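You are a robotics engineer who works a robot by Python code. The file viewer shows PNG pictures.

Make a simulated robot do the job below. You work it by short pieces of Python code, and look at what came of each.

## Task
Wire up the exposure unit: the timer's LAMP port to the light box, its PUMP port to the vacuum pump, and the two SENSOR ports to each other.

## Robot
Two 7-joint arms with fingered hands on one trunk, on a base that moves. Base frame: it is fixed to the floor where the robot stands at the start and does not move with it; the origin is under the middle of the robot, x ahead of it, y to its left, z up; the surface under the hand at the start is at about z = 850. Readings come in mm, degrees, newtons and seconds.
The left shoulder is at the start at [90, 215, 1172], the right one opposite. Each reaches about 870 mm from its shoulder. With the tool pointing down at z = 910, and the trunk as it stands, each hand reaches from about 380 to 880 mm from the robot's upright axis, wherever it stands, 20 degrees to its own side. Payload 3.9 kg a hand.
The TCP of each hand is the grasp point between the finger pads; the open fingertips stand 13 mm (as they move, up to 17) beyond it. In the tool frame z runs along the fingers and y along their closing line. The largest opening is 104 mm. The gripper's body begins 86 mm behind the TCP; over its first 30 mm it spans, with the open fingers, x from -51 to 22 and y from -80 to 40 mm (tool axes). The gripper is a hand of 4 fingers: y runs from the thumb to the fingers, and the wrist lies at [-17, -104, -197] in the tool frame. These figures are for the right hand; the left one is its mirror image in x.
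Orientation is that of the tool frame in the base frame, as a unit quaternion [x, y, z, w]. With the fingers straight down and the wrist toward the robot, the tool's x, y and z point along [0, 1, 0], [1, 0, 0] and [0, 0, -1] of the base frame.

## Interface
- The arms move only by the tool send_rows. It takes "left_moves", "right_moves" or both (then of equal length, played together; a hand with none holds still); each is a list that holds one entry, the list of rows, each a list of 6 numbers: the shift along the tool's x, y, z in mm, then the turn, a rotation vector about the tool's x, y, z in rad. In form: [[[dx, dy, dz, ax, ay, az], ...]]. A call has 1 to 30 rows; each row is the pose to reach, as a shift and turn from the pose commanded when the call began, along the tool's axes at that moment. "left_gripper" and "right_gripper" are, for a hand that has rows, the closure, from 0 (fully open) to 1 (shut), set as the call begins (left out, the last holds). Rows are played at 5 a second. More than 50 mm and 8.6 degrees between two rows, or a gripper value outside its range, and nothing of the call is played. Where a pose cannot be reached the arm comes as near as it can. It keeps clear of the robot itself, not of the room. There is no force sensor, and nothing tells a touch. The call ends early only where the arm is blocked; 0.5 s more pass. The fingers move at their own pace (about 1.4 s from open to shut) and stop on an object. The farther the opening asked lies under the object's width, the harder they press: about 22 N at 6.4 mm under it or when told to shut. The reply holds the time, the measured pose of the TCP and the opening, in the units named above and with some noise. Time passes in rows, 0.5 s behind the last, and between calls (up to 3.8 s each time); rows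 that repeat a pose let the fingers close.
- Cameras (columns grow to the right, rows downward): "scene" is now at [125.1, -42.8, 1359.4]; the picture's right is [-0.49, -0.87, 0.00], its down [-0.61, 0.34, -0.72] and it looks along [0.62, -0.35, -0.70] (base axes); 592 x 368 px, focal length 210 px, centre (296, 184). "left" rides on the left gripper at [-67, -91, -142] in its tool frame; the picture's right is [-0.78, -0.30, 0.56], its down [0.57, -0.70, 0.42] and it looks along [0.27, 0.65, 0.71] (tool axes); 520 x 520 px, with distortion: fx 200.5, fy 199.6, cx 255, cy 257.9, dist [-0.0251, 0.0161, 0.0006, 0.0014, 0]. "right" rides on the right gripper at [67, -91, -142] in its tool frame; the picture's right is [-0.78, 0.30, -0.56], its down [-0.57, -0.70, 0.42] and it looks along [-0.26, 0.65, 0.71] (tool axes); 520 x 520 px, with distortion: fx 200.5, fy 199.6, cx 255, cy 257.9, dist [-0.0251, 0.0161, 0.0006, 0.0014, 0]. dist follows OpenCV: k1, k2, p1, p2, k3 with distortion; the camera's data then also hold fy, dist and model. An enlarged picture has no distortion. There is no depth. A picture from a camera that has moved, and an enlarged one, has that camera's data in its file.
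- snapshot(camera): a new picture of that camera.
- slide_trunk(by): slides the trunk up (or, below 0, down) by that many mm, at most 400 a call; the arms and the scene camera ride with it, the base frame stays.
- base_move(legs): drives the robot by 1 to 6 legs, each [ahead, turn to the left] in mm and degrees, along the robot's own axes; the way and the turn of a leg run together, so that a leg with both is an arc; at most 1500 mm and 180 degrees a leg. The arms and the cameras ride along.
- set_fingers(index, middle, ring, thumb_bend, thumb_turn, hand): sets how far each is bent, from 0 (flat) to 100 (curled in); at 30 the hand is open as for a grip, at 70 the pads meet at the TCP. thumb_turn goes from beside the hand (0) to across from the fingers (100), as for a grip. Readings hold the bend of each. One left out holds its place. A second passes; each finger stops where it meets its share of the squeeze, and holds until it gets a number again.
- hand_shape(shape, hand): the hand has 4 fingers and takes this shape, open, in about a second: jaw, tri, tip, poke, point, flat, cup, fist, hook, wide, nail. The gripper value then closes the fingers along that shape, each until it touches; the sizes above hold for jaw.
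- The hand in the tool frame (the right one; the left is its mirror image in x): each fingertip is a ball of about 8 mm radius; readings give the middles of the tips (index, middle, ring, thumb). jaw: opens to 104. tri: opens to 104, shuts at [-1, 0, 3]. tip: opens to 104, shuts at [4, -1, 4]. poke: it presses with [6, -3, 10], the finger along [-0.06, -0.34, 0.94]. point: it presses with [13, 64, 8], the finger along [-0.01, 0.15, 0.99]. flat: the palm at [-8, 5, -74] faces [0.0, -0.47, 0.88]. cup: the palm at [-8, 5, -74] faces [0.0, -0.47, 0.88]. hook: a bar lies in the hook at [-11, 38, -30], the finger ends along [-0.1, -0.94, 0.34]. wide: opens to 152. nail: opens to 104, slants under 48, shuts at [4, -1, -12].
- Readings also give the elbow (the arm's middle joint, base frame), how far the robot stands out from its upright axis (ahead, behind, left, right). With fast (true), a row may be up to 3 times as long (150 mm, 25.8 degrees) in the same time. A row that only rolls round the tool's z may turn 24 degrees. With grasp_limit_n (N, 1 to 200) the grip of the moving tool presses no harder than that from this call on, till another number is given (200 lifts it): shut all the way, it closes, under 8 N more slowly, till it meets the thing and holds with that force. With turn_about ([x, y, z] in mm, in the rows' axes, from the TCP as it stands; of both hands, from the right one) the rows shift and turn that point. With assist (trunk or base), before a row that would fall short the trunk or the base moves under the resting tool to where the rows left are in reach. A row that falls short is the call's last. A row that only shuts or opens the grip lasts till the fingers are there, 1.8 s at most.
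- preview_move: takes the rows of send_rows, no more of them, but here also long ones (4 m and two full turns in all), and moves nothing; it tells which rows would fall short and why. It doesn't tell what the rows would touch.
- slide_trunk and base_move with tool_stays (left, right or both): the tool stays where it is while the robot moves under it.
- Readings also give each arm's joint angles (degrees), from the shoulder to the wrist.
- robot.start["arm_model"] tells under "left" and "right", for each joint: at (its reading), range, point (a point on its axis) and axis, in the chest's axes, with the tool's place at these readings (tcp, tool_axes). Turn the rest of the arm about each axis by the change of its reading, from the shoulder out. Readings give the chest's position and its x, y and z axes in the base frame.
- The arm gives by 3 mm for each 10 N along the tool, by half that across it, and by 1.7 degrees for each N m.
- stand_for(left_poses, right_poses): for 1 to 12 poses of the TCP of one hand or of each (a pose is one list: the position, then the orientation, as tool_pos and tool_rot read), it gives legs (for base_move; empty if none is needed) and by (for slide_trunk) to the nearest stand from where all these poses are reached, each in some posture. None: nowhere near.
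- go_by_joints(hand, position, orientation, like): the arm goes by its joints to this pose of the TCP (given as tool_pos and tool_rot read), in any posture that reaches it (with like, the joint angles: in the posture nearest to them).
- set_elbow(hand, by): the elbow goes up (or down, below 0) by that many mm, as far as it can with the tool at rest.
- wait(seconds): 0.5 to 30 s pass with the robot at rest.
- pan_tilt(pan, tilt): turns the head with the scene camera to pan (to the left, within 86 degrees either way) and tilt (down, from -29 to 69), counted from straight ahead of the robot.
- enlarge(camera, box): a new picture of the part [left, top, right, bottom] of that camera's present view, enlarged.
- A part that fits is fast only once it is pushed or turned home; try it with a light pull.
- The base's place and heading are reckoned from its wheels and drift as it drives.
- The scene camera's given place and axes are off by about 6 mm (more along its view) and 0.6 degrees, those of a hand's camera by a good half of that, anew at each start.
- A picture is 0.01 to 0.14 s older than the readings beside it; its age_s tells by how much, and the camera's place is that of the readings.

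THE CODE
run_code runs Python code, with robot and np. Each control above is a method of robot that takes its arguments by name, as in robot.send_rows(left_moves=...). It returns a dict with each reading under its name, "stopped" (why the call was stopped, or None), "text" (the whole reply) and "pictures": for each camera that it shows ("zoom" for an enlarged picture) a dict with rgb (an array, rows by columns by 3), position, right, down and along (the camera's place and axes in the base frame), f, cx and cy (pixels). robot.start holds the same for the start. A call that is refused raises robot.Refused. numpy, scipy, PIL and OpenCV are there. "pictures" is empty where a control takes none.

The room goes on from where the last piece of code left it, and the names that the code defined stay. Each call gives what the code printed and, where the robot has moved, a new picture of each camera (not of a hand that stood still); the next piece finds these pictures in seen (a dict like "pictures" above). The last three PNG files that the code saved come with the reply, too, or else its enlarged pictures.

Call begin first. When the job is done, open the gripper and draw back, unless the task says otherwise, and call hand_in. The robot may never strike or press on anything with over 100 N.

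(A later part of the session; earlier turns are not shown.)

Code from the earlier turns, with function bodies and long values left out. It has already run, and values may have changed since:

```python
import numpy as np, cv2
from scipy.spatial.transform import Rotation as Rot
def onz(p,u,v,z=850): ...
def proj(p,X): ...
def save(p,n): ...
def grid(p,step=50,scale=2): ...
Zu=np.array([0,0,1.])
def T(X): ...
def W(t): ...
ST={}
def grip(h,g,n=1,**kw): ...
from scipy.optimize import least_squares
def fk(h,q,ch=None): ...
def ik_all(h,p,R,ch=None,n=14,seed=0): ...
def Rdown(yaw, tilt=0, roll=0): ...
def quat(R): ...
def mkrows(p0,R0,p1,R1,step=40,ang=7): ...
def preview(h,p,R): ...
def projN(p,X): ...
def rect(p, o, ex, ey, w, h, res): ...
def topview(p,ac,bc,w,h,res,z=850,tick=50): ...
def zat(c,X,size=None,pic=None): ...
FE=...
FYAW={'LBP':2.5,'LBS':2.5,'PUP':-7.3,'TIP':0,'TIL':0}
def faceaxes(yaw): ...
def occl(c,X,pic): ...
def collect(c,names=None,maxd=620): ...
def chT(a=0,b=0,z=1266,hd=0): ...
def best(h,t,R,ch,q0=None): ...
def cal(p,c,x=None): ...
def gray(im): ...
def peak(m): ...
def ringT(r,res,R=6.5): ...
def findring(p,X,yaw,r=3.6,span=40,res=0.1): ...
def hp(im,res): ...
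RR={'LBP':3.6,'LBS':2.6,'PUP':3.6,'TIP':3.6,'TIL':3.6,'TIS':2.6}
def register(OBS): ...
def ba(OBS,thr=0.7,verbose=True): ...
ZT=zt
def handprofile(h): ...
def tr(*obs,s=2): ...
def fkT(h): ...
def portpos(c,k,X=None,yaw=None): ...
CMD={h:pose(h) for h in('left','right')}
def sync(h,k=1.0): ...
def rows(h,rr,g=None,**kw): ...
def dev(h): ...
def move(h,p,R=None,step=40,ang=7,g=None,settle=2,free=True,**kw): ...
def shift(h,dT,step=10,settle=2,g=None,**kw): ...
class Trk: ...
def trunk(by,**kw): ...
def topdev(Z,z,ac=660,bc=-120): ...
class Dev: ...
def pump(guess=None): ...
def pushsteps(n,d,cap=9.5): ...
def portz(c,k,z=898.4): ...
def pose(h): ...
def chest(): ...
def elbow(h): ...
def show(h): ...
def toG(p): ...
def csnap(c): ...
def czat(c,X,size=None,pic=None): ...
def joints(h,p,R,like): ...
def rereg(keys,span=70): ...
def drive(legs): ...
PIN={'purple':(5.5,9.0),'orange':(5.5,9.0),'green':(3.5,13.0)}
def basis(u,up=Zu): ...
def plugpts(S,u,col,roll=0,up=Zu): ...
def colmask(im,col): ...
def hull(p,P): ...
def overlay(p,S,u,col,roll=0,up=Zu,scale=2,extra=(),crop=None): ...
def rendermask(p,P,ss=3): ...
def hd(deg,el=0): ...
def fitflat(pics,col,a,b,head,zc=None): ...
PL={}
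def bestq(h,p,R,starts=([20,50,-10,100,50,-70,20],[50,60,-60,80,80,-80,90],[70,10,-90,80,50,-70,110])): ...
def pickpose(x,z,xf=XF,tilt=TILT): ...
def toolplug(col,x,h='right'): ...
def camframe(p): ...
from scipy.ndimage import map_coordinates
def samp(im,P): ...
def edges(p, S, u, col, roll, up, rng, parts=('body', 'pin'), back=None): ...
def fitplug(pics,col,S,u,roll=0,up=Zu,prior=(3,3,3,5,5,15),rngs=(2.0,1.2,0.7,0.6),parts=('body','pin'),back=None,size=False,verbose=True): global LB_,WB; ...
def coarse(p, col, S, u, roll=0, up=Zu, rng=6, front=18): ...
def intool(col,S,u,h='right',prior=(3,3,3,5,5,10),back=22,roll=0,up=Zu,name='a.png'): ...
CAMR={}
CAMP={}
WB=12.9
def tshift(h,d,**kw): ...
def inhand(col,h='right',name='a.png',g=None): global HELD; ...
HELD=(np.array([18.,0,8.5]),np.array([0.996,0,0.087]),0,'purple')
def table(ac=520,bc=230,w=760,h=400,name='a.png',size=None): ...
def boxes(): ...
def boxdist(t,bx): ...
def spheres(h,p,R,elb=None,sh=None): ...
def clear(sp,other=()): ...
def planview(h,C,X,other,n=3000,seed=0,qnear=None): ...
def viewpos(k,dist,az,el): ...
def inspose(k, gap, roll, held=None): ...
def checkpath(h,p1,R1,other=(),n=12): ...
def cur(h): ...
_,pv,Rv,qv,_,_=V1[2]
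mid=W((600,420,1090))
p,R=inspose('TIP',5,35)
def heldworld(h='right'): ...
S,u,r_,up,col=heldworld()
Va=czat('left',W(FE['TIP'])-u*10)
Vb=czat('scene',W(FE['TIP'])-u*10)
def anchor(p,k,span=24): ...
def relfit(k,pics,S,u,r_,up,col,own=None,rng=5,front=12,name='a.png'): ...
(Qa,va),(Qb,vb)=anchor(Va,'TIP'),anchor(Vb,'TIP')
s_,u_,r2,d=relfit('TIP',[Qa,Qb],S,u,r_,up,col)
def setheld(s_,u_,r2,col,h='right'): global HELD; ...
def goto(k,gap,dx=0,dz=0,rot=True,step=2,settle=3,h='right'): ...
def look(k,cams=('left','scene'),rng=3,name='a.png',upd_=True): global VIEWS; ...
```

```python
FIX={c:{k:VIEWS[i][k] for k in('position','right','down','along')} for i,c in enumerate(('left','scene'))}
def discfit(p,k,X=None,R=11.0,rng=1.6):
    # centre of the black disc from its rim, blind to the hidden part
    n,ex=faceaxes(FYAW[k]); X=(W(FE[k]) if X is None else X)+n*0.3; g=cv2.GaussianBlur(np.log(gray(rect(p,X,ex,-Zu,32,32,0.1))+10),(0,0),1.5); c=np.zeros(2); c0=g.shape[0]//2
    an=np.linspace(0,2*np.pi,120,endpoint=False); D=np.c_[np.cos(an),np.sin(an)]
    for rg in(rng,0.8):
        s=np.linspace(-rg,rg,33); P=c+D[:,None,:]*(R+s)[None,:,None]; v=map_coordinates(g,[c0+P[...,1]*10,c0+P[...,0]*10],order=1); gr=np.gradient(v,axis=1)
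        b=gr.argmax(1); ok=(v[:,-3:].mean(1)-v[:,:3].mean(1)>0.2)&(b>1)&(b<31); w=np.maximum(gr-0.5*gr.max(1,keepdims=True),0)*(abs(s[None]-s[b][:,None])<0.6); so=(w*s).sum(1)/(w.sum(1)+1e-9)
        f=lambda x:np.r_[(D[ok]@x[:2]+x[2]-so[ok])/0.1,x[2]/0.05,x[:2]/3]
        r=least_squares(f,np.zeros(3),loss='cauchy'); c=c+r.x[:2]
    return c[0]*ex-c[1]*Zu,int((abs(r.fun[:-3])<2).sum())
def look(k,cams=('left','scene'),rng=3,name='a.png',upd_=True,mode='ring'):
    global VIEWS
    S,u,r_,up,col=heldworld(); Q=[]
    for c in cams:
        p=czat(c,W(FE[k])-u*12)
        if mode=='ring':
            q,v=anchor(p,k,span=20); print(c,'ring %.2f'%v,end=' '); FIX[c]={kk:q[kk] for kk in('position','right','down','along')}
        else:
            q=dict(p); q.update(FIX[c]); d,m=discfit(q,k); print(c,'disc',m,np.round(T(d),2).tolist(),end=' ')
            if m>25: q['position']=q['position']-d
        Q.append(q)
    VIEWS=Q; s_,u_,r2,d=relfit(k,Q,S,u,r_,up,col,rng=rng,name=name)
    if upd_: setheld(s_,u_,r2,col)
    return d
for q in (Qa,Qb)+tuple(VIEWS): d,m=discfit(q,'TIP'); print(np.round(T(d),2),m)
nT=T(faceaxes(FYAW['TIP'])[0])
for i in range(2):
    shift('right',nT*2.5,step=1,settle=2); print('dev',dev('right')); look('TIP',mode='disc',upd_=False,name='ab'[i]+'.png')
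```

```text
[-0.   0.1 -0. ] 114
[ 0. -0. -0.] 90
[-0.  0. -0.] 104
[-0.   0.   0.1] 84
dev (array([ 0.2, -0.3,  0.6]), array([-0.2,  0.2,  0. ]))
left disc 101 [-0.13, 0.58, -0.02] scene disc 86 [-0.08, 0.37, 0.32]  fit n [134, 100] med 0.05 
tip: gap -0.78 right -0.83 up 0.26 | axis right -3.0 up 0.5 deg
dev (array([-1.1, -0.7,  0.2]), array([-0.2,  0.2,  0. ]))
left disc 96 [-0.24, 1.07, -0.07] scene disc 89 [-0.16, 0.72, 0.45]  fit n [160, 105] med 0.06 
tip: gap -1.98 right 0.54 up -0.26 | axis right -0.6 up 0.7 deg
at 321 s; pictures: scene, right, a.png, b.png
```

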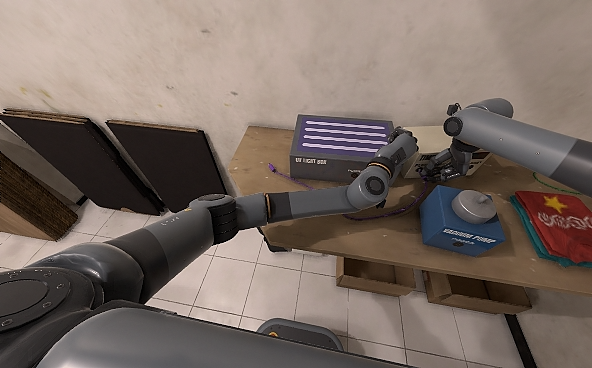

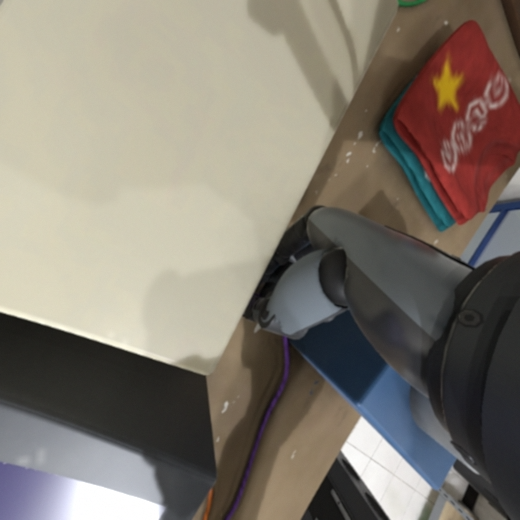

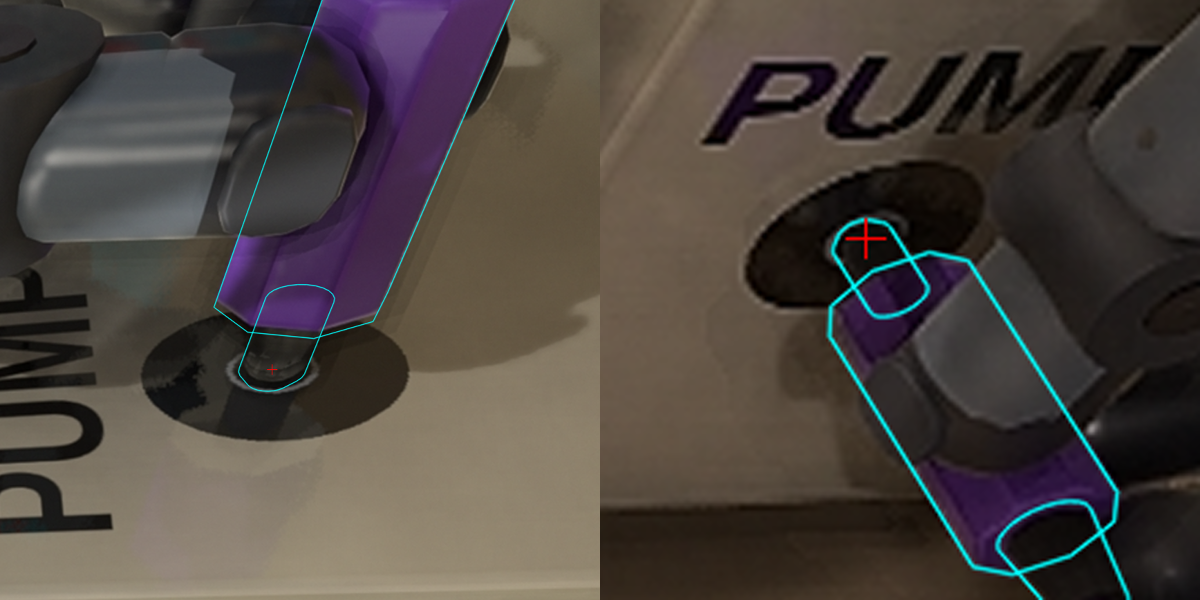

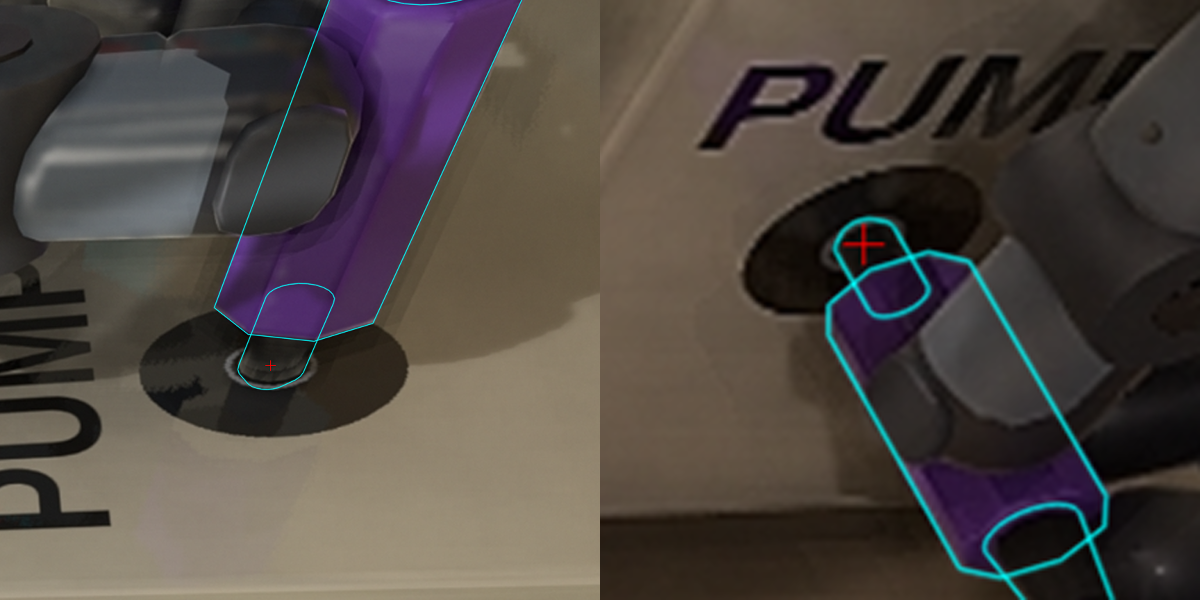

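```python
for c in('scene','left'):
    for k in('LBP','LBS','TIP'):
        p=czat(c,W(FE[k]))
        if p is None: continue
        q=dict(p); q.update(FIX[c]); d,m=discfit(q,k,rng=3); print(c,k,np.round(T(d),2),m)
print(ST['right_fingertips'],ST['right_gripper_width'],ST['chest position'],ST['robot x, y, heading'])
def closeup(p,X,half=22,res=0.05,gain=2.0):
    d=X-p['position']; d/=np.linalg.norm(d); ex=np.cross(d,Zu); ex/=np.linalg.norm(ex); ey=np.cross(d,ex)
    im=rect(p,X,ex,ey,2*half,2*half,res).astype(np.float32); return np.clip(255*(im/255)**0.7*gain*0.6,0,255).astype(np.uint8)
save(closeup(VIEWS[0],W(FE['TIP'])-W(nT)*10),'a.png')
```

```text
scene LBP [-0.   0.9  0.1] 115
scene LBS [ 0.2 -3.7  2.3] 2
scene TIP [-0.2  0.8  0.5] 90
left LBS [-0.   0.9  0.2] 85
left TIP [-0.2  1.1 -0.1] 96
[[7.6, 10.1, 3.3], [-11.2, 11.4, 3.3], [-29.6, -3.8, -64.8], [-0.6, -11.2, 2.2]] 6.3 [100.1, 236.0, 1200.4] [103.7, 235.1, -22.8]
at 321 s; pictures: a.png
```

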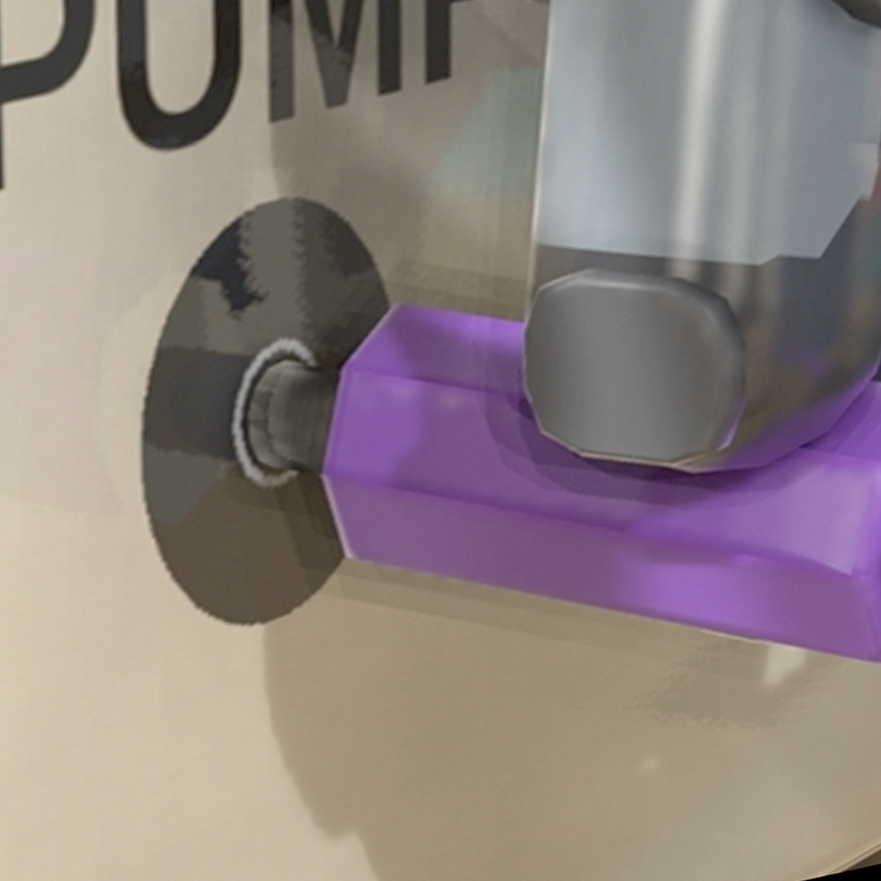

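```python
for i in range(3):
    shift('right',nT*1.5,step=0.75,settle=2); print('dev',dev('right'),ST['right_fingertips'],ST['right_gripper_width'])
    S,u,r_,up,col=heldworld(); setheld(S-W(nT)*(1.0 if i else 3.5),u,r_,col)
    d=look('TIP',mode='disc',name='a.png'); print(HELD[0])
save(closeup(VIEWS[0],W(FE['TIP'])-W(nT)*10),'b.png')
```

```text
dev (array([1.2, 0.4, 0.2]), array([-0. ,  0.1, -0. ])) [[7.2, 6.6, 3.4], [-10.4, 10.0, 3.3], [-30.4, -5.8, -58.7], [0.8, -8.0, 0.9]] 8.2
left disc 92 [0.27, -1.19, -0.16] scene disc 73 [0.2, -0.88, -0.55]  fit n [35, 66] med 0.13 
tip: gap -2.48 right 4.11 up -4.89 | axis right 19.9 up -6.9 deg
[19.   1.  11.9]
dev (array([ 0.6, -1.7, -0.1]), array([-0. ,  0.1, -0. ])) [[7.2, 5.3, 3.8], [-11.0, 2.4, 2.3], [-29.7, -6.9, -56.1], [-0.9, -3.1, 0.8]] 0.2
left disc 120 [-0.46, 2.06, -0.4] scene disc 96 [-0.0, 0.01, 0.04]  fit n [5, 15] med 0.09 
tip: gap -3.82 right 3.66 up -3.05 | axis right 19.8 up -6.8 deg
[18.8 -0.4 10.6]
dev (array([0.8, 1.1, 1. ]), array([-0. ,  0.1, -0. ])) [[7.2, 5.3, 3.8], [-11.0, 2.4, 2.3], [-30.2, -5.6, -63.8], [-1.5, -2.1, 1.7]] 0.2
left disc 120 [-0.05, 0.21, -0.27] scene disc 92 [0.01, -0.05, -0.01]  fit n [4, 11] med 0.10 
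tip: gap -3.28 right 3.23 up -2.50 | axis right 19.6 up -6.8 deg
[16.7 -0.8 10.3]
at 325 s; pictures: scene, right, a.png, b.png
```

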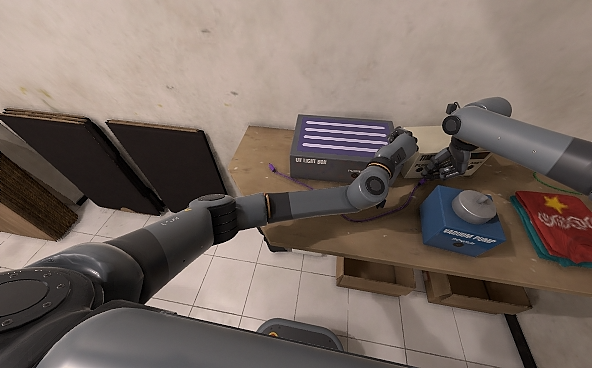

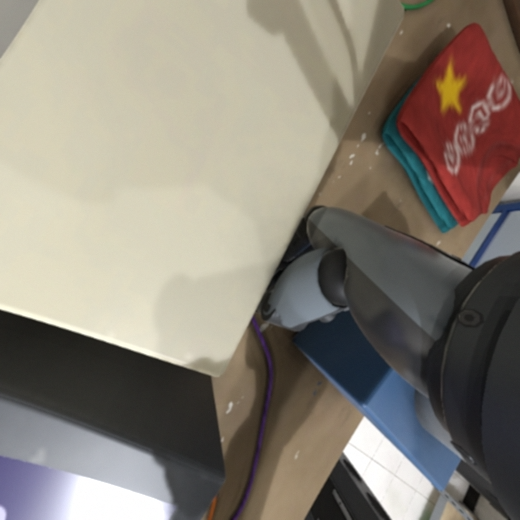

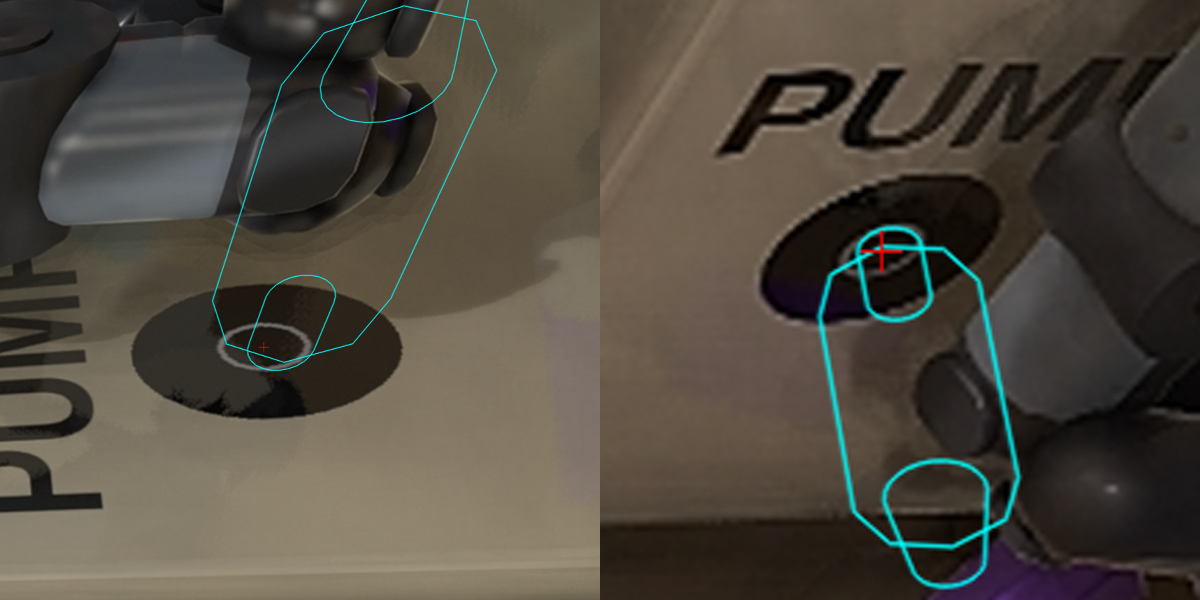

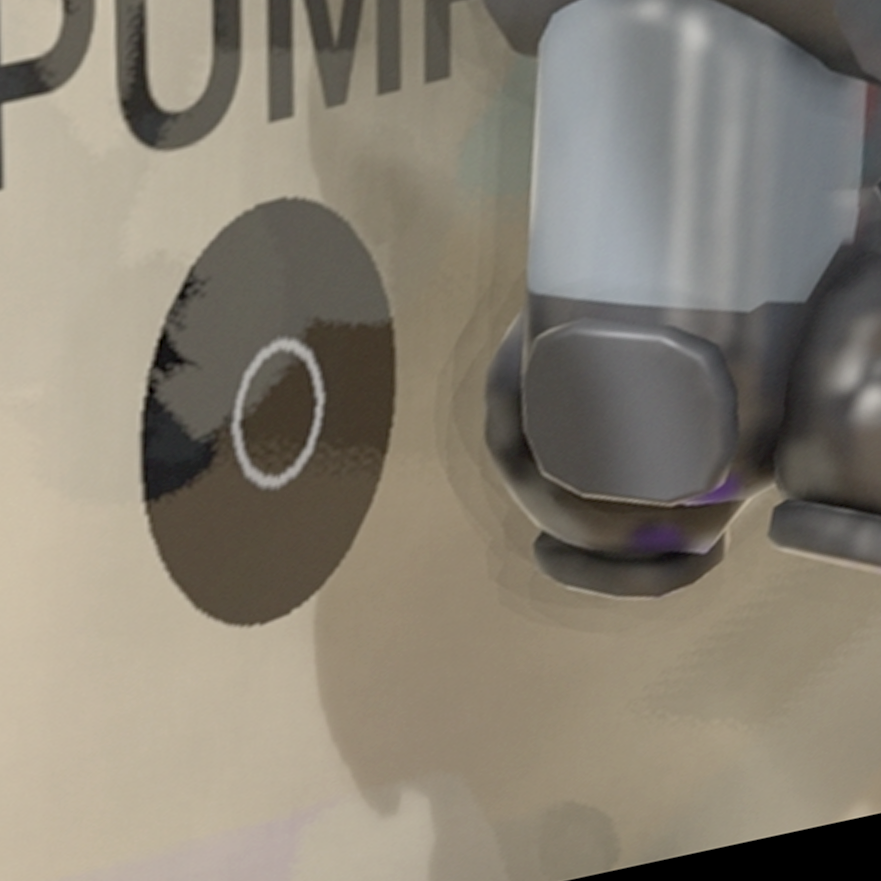

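```python
shift('right',-nT*25,step=8); shift('right',(0,0,110),step=25); move('right',W((560,-250,1060)),Rdown(-30,0,20))
Z=czat('left',W((620,-50,856)),170); save(grid(Z),'b.png')
move('left',CMD['left'][0]+W((-30,200,70)),None)
table(ac=520,bc=180,w=800)
```

```text
Traceback (most recent call last):
  File "code60", line 3, in <module>
    Z=czat('left',W((620,-50,856)),170); save(grid(Z),'b.png')
                                              ~~~~^^^
  File "code5", line 3, in grid
    im=cv2.resize(p['rgb'],None,fx=scale,fy=scale,interpolation=cv2.INTER_CUBIC).copy()
                  ~^^^^^^^
TypeError: 'NoneType' object is not subscriptable
at 330 s; pictures: scene, right
```

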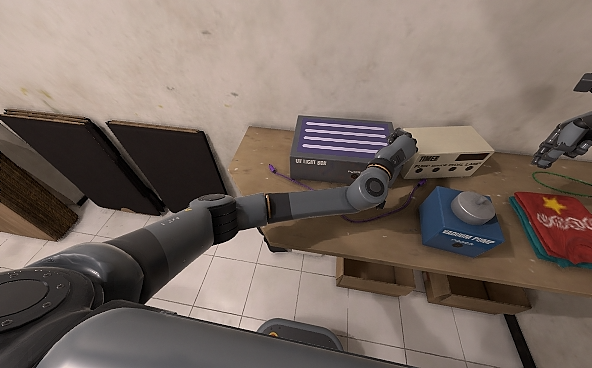

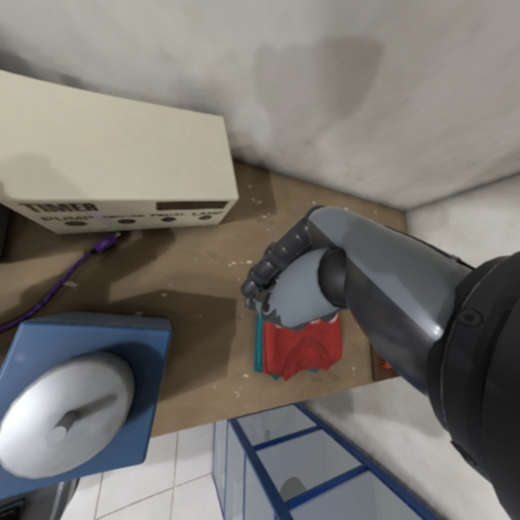

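```python
move('left',CMD['left'][0]+W((-30,330,120)),None); show('left')
table(ac=520,bc=170,w=800)
Z=czat('scene',W((625,-70,856))); save(topview(Z,620,-70,160,120,0.16,855.5,10),'b.png')
```

```text
left T [ 615.3  391.4 1138.3] x [0.171, 0.612, 0.772] z [0.966, 0.049, -0.253] w 0.2 q [23.4, 69.5, -37.4, 120.6, -48.8, -25.0, 64.0] elb [ 181.1  730.2 1110.1]
at 332 s; pictures: scene, left, a.png, b.png
```

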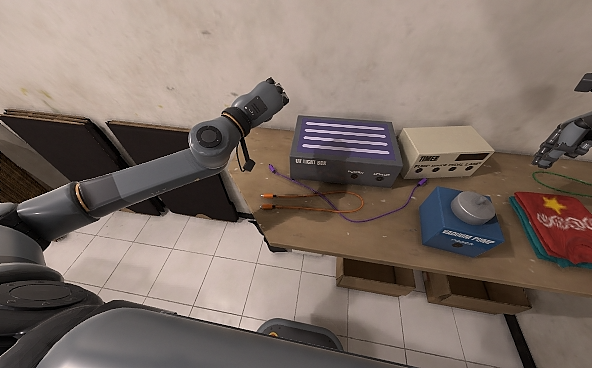

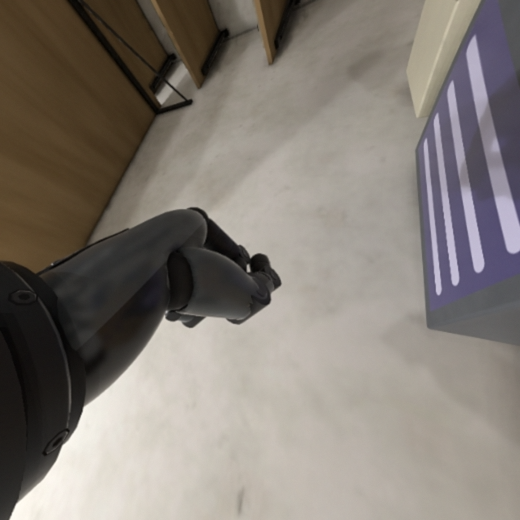

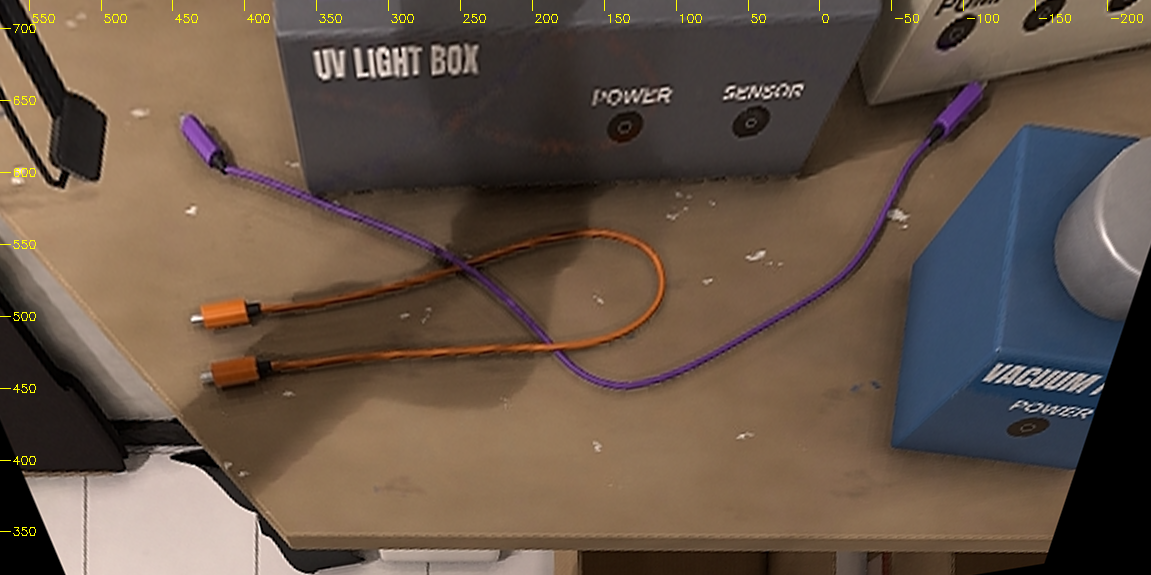

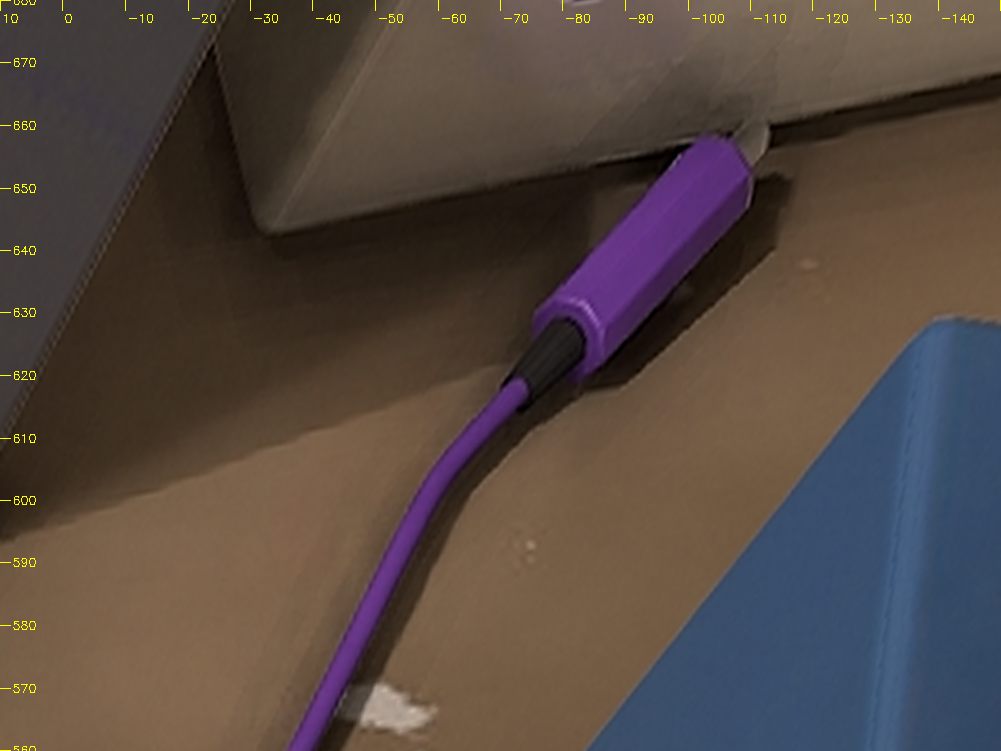

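```python
def locate(col,g,cam='scene',name='a.png',rng=8):
    S=W((g[0],g[1],ZT+WB/2)); u=hd(g[2]); p=czat(cam,S-u*10); x=fitflat([p],col,*g)
    s_,u_,r_=fitplug([p],col,W((x[0],x[1],ZT+WB/2)),hd(x[2]),prior=(3,3,0.02,5,0.05,0.1)); t=T(s_); x=np.array([t[0],t[1],np.degrees(np.arctan2(T(u_)[1],T(u_)[0]))])
    print(col,'at',x)
    if name: save(overlay(p,s_,u_,col,r_,crop=45),name)
    return x
def seeflat(col,x,h='right',name='b.png'):
    S=W((x[0],x[1],ZT+WB/2)); u=hd(x[2]); pc=czat(h,S-u*3); S1=coarse(pc,col,S,u); S1=onz(pc,*proj(pc,S1),S[2])
    s_,u_,r_=fitplug([pc],col,S1,u,prior=(3,3,0.02,5,0.05,0.1),back=22)
    c,Rc=camframe(pc); Rt=Rc@CAMR[h].T; pt=c-Rt@CAMP[h]; St,ut=Rt.T@(s_-pt),Rt.T@u_
    print('in tool',St,np.round(ut,3).tolist(),'xf %.1f'%(St@ut))
    if name: save(overlay(pc,s_,u_,col,r_),name)
    return St,ut
def approach(col,x,xf=19.0,h='right',hover=960,g=0.76):
    p,R=pickpose(x,hover,xf); move(h,p,R,step=30,g=g,settle=0)
    p,R=pickpose(x,880,xf); move(h,p,R,step=20,settle=3)
    St,ut=seeflat(col,x,h); p,R=CMD[h]; e=np.array([St@ut-xf,St[1]-ut[1]*xf,0]); yaw=np.arctan2(ut[1],ut[0])
    d=R@e; d[2]=0; print('correct',T(d),np.degrees(yaw))
    if np.linalg.norm(d)>6: print('too far'); return False
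    move(h,np.r_[(p+d)[:2],866],R,step=5,settle=2,free=False); return seeflat(col,x,h)
PL['O2']=locate('orange',PL['O2'])
move('right',W((500,100,1080)),Rdown(0,5),g=0.76,settle=0); move('right',W((470,380,1020)),Rdown(10,5),settle=0)
r=approach('orange',PL['O2']); show('right')
```

```text
fit n [156] med 0.12 
orange at [456.2 420.1  99.8]
dev right [ 4.  -0.9 -3.5] [0.1 0.  0. ]
 fit n [87] med 0.04 
in tool [17.1 -1.1 25.7] [0.996, 0.014, 0.091] xf 19.4
correct [-1.4  0.1  0. ] 0.8039120831191376
 fit n [94] med 0.04 
in tool [17.5 -0.1 11.8] [0.996, 0.01, 0.089] xf 18.4
right T [457.5 402.2 866.3] x [-0.173, 0.981, 0.09] z [-0.015, 0.088, -0.996] w 25.5 q [74.5, 22.6, -95.3, 108.2, 30.0, -74.0, 107.5] elb [ 369.3   11.4 1141.6]
at 341 s; pictures: scene, right, a.png, b.png
```

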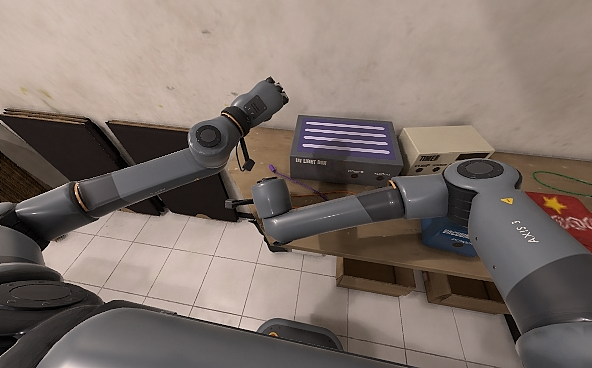

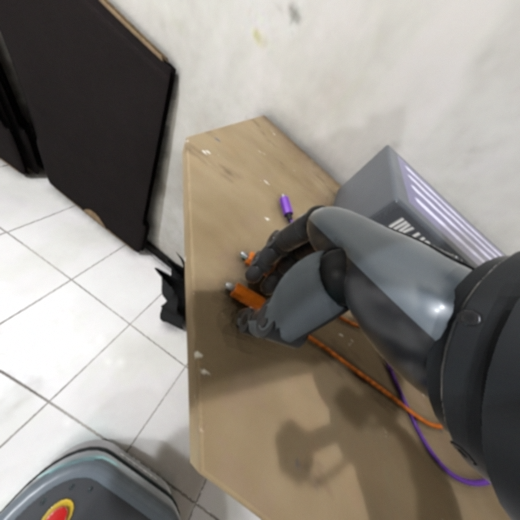

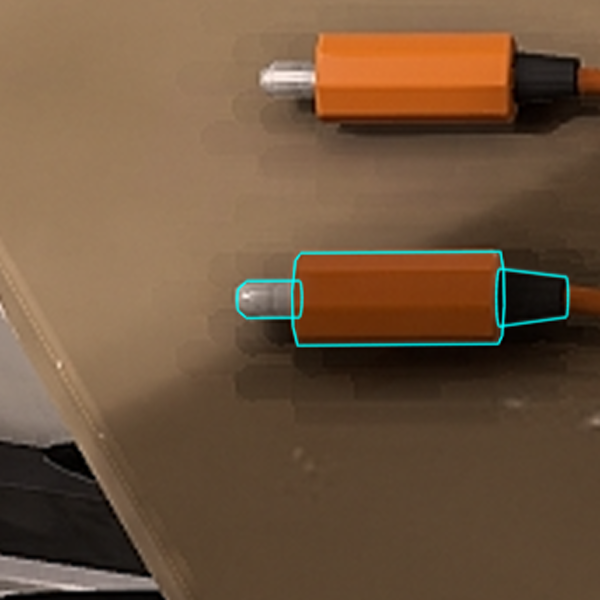

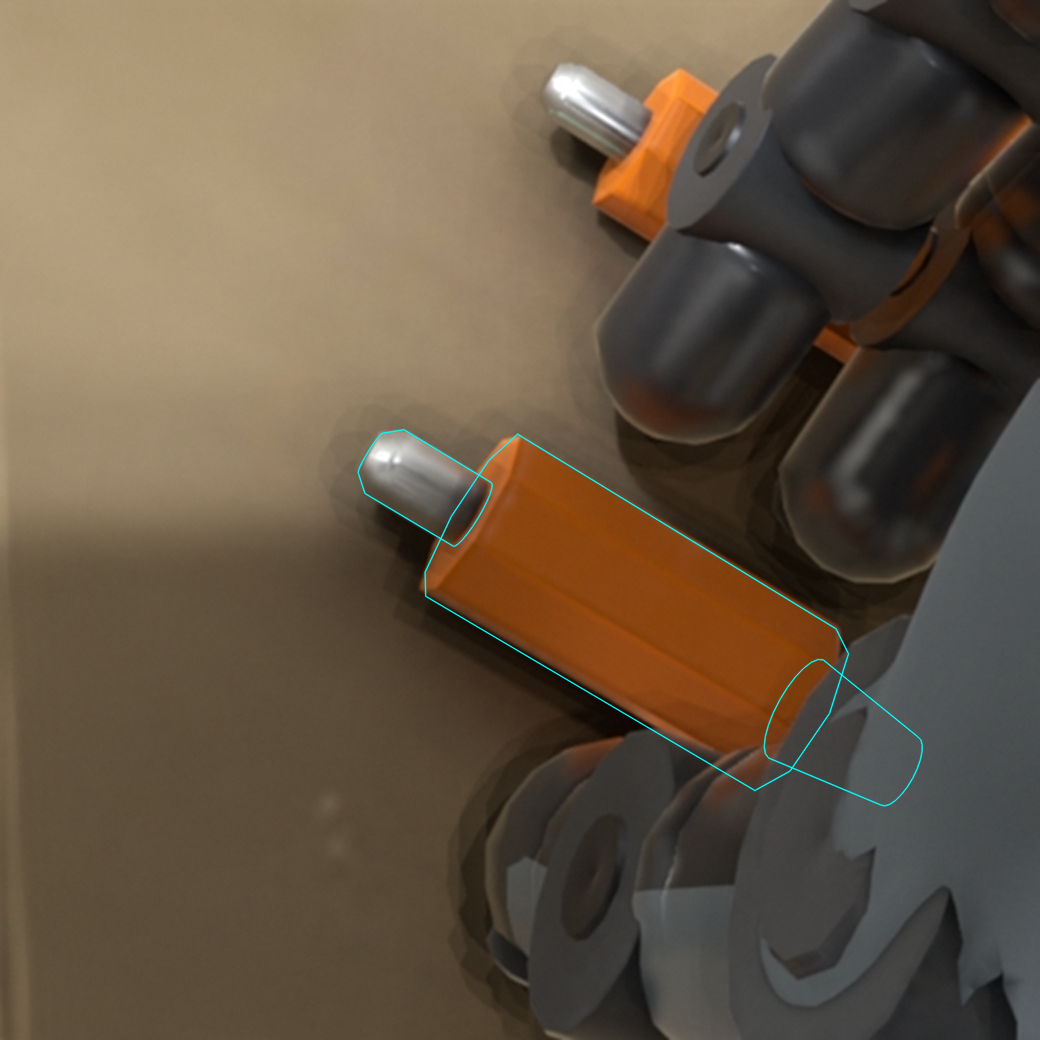

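```python
def takeup(col,h='right',N=8,z=862.0):
    global HELD
    move(h,np.r_[CMD[h][0][:2],z],None,step=2,free=False); print(dev(h)[0])
    grip(h,1.0,n=6,grasp_limit_n=N); print(ST[h+'_fingertips'],ST[h+'_gripper_width'])
    shift(h,(0,0,24),step=8); print(ST[h+'_fingertips'],ST[h+'_gripper_width'])
    HELD=(np.array([18.5,-1,9.5]),np.array([0.996,0,0.087]),0,col); inhand(col,h,name='b.png')
takeup('orange')
Z=czat('scene',W((585,250,962)),150); save(topview(Z,600,200,420,120,0.36,961.5,20),'a.png')
```

```text
[-0.5  0.4  3.4]
[[7.9, 13.1, 2.6], [-11.2, 12.1, 3.5], [-30.2, -6.3, -61.4], [0.2, -11.4, 2.1]] 11.3
[[7.9, 13.1, 2.6], [-11.2, 12.1, 3.5], [-30.4, -5.8, -63.9], [0.2, -11.4, 2.1]] 11.2
 fit n [91] med 0.02 
plug in tool [19.7  0.9  8.7] [0.998, 0.046, 0.042] xf 20.0 roll 1
at 345 s; pictures: scene, right, b.png, a.png
```

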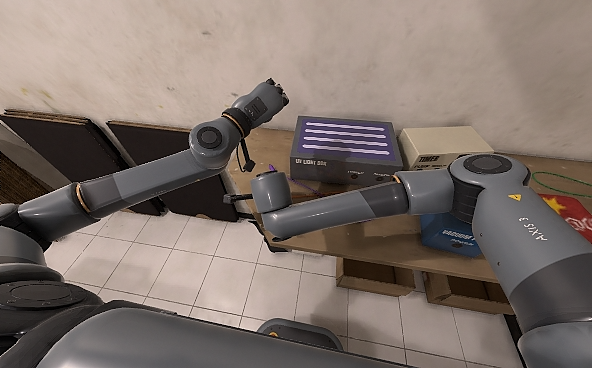

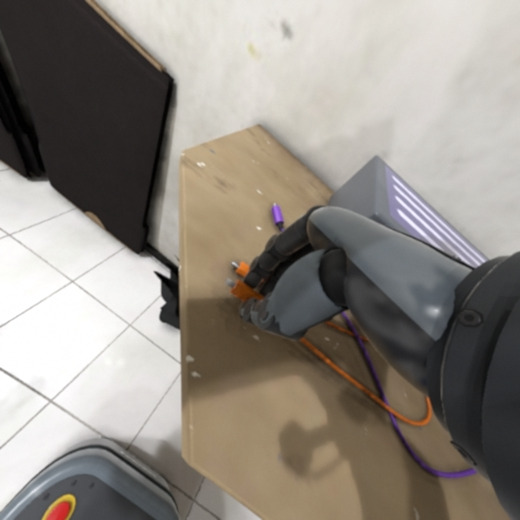

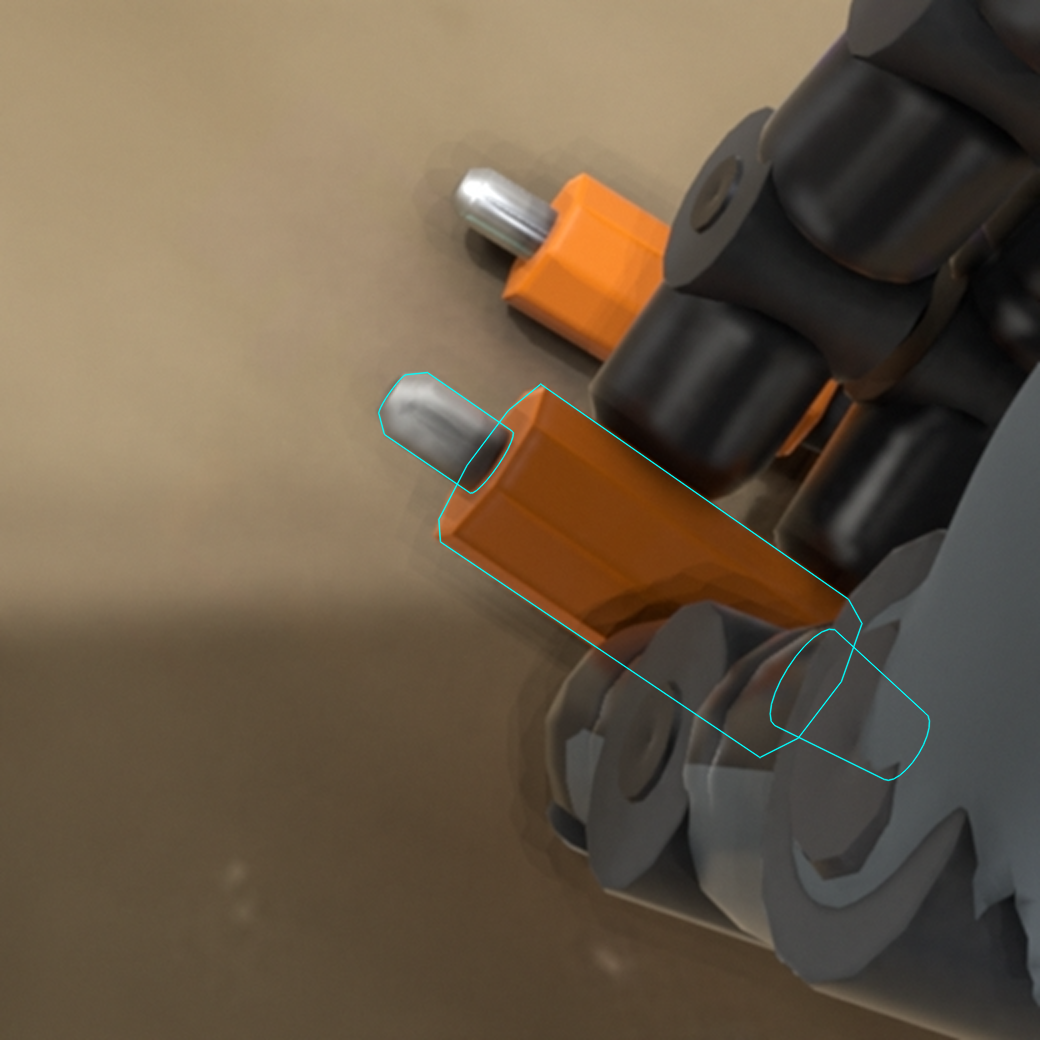

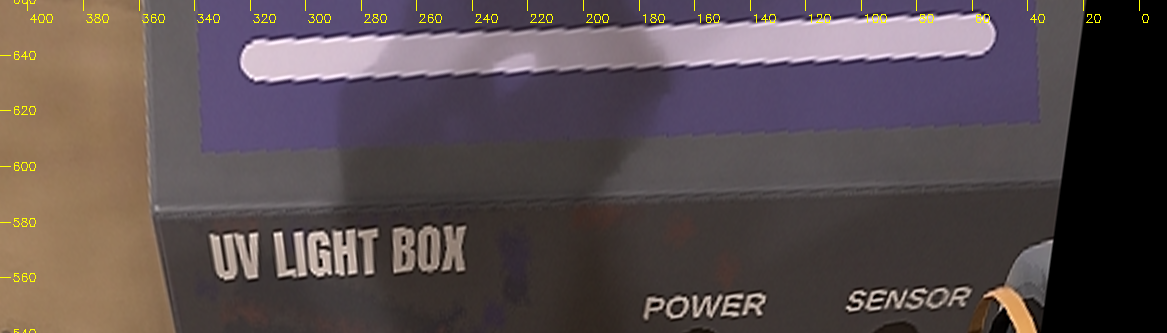

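```python
FYAW['LBP']=FYAW['LBS']=2.1
def edgepose(b,off,zplug=None,tilt=6):
    # plug's underside off mm from the light box's front top edge, hand along the bisector
    n,ex=faceaxes(2.1); E=W((589.6,146.7,962.0))-ex*(b-146.7); R=Rdown(2.1,0,-45); zb=R[:,2].copy(); R=R@Rot.from_euler('y',tilt,degrees=True).as_matrix()
    St,ut=HELD[:2]; mid=St-ut*(St@ut); mid[1]=0.3
    if zplug is not None: mid[2]=zplug
    return E-zb*(off+WB/2)-R@mid,R,E
p,R,E=edgepose(200,6); e,m,q=bestq('right',p,R); print(T(p),m,q); other=spheres('right',p,R,fk('right',q)[2][3])
V2=planview('left',W((545,440,975)),E,other)
move('right',W((470,330,930)),Rdown(5,5,-10),step=20,settle=0)
move('right',p+W((-50,0,40)),R,step=20,settle=0); move('right',p,R,step=12,settle=3); show('right')
_,pv,Rv,qv,_,_=V2[0]; print(checkpath('left',pv,Rv,cur('right')))
```

```text
[573.1 198.9 976.1] 28.549108432828078 [  6.6  24.8 -42.2 115.5 -44.1 -46.9  69.9]
511 candidates
  [ 701.8  363.1 1002.6] z [0.9, -0.13, -0.41] y [0.03, -0.93, 0.37] [ 29.  47. -38.  88. -46.  11.  43.] clear 19 124 elb [ 230.  661. 1041.]
  [ 687.7  355.4 1036.3] z [0.94, -0.24, -0.23] y [-0.11, -0.89, 0.45] [ 21.  37. -26.  90. -41.  20.  24.] clear 47 120 elb [205. 630. 996.]
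  [ 692.2  354.  1021.8] z [0.95, -0.16, -0.28] y [-0.07, -0.94, 0.32] [ 24.  43. -32.  90. -47.  14.  31.] clear 33 114 elb [ 216.  648. 1018.]
right T [575.  198.4 976. ] x [-0.107, 0.992, 0.073] z [0.698, 0.127, -0.705] w 8.3 q [71.5, 57.4, -107.2, 119.8, -26.6, -75.8, 127.6] elb [ 309.2 -149.1 1192.9]
[ 19. 124.  27.   0.]
at 352 s; pictures: scene, right
```

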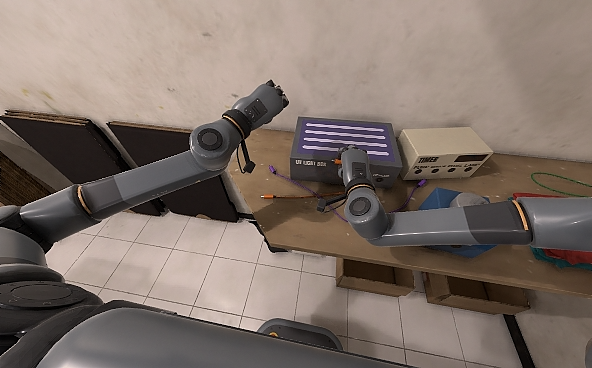

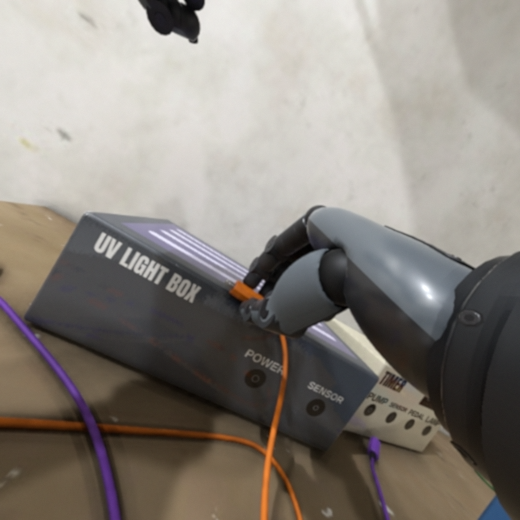

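```python
_,pv,Rv,qv,_,_=V2[2]; move('left',pv,Rv,step=25); show('left')
pc=inhand('orange',name='b.png'); print(ST['right_fingertips'],ST['right_gripper_width'])
S,u,r_,up,col=heldworld()
def endview(c='left',half=35):
    S,u,r_,up,col=heldworld(); p=czat(c,S-u*10); return closeup(p,S-u*10,half=half,res=half/450,gain=1.7),p
im,p=endview(); save(im,'a.png')
```

```text
left T [ 691.   353.3 1022.3] x [0.311, 0.29, 0.905] z [0.949, -0.157, -0.275] w 0.2 q [20.4, 33.3, -20.4, 87.7, -69.1, 22.7, 43.1] elb [206.  616.2 991.2]
 fit n [93] med 0.06 
plug in tool [19.9 -0.1  8.5] [0.995, 0.068, 0.068] xf 20.4 roll -0
[[7.5, 12.5, 3.6], [-11.1, 11.6, 4.4], [-29.9, -3.8, -65.1], [-0.3, -13.0, 3.2]] 8.3
at 355 s; pictures: scene, left, b.png, a.png
```

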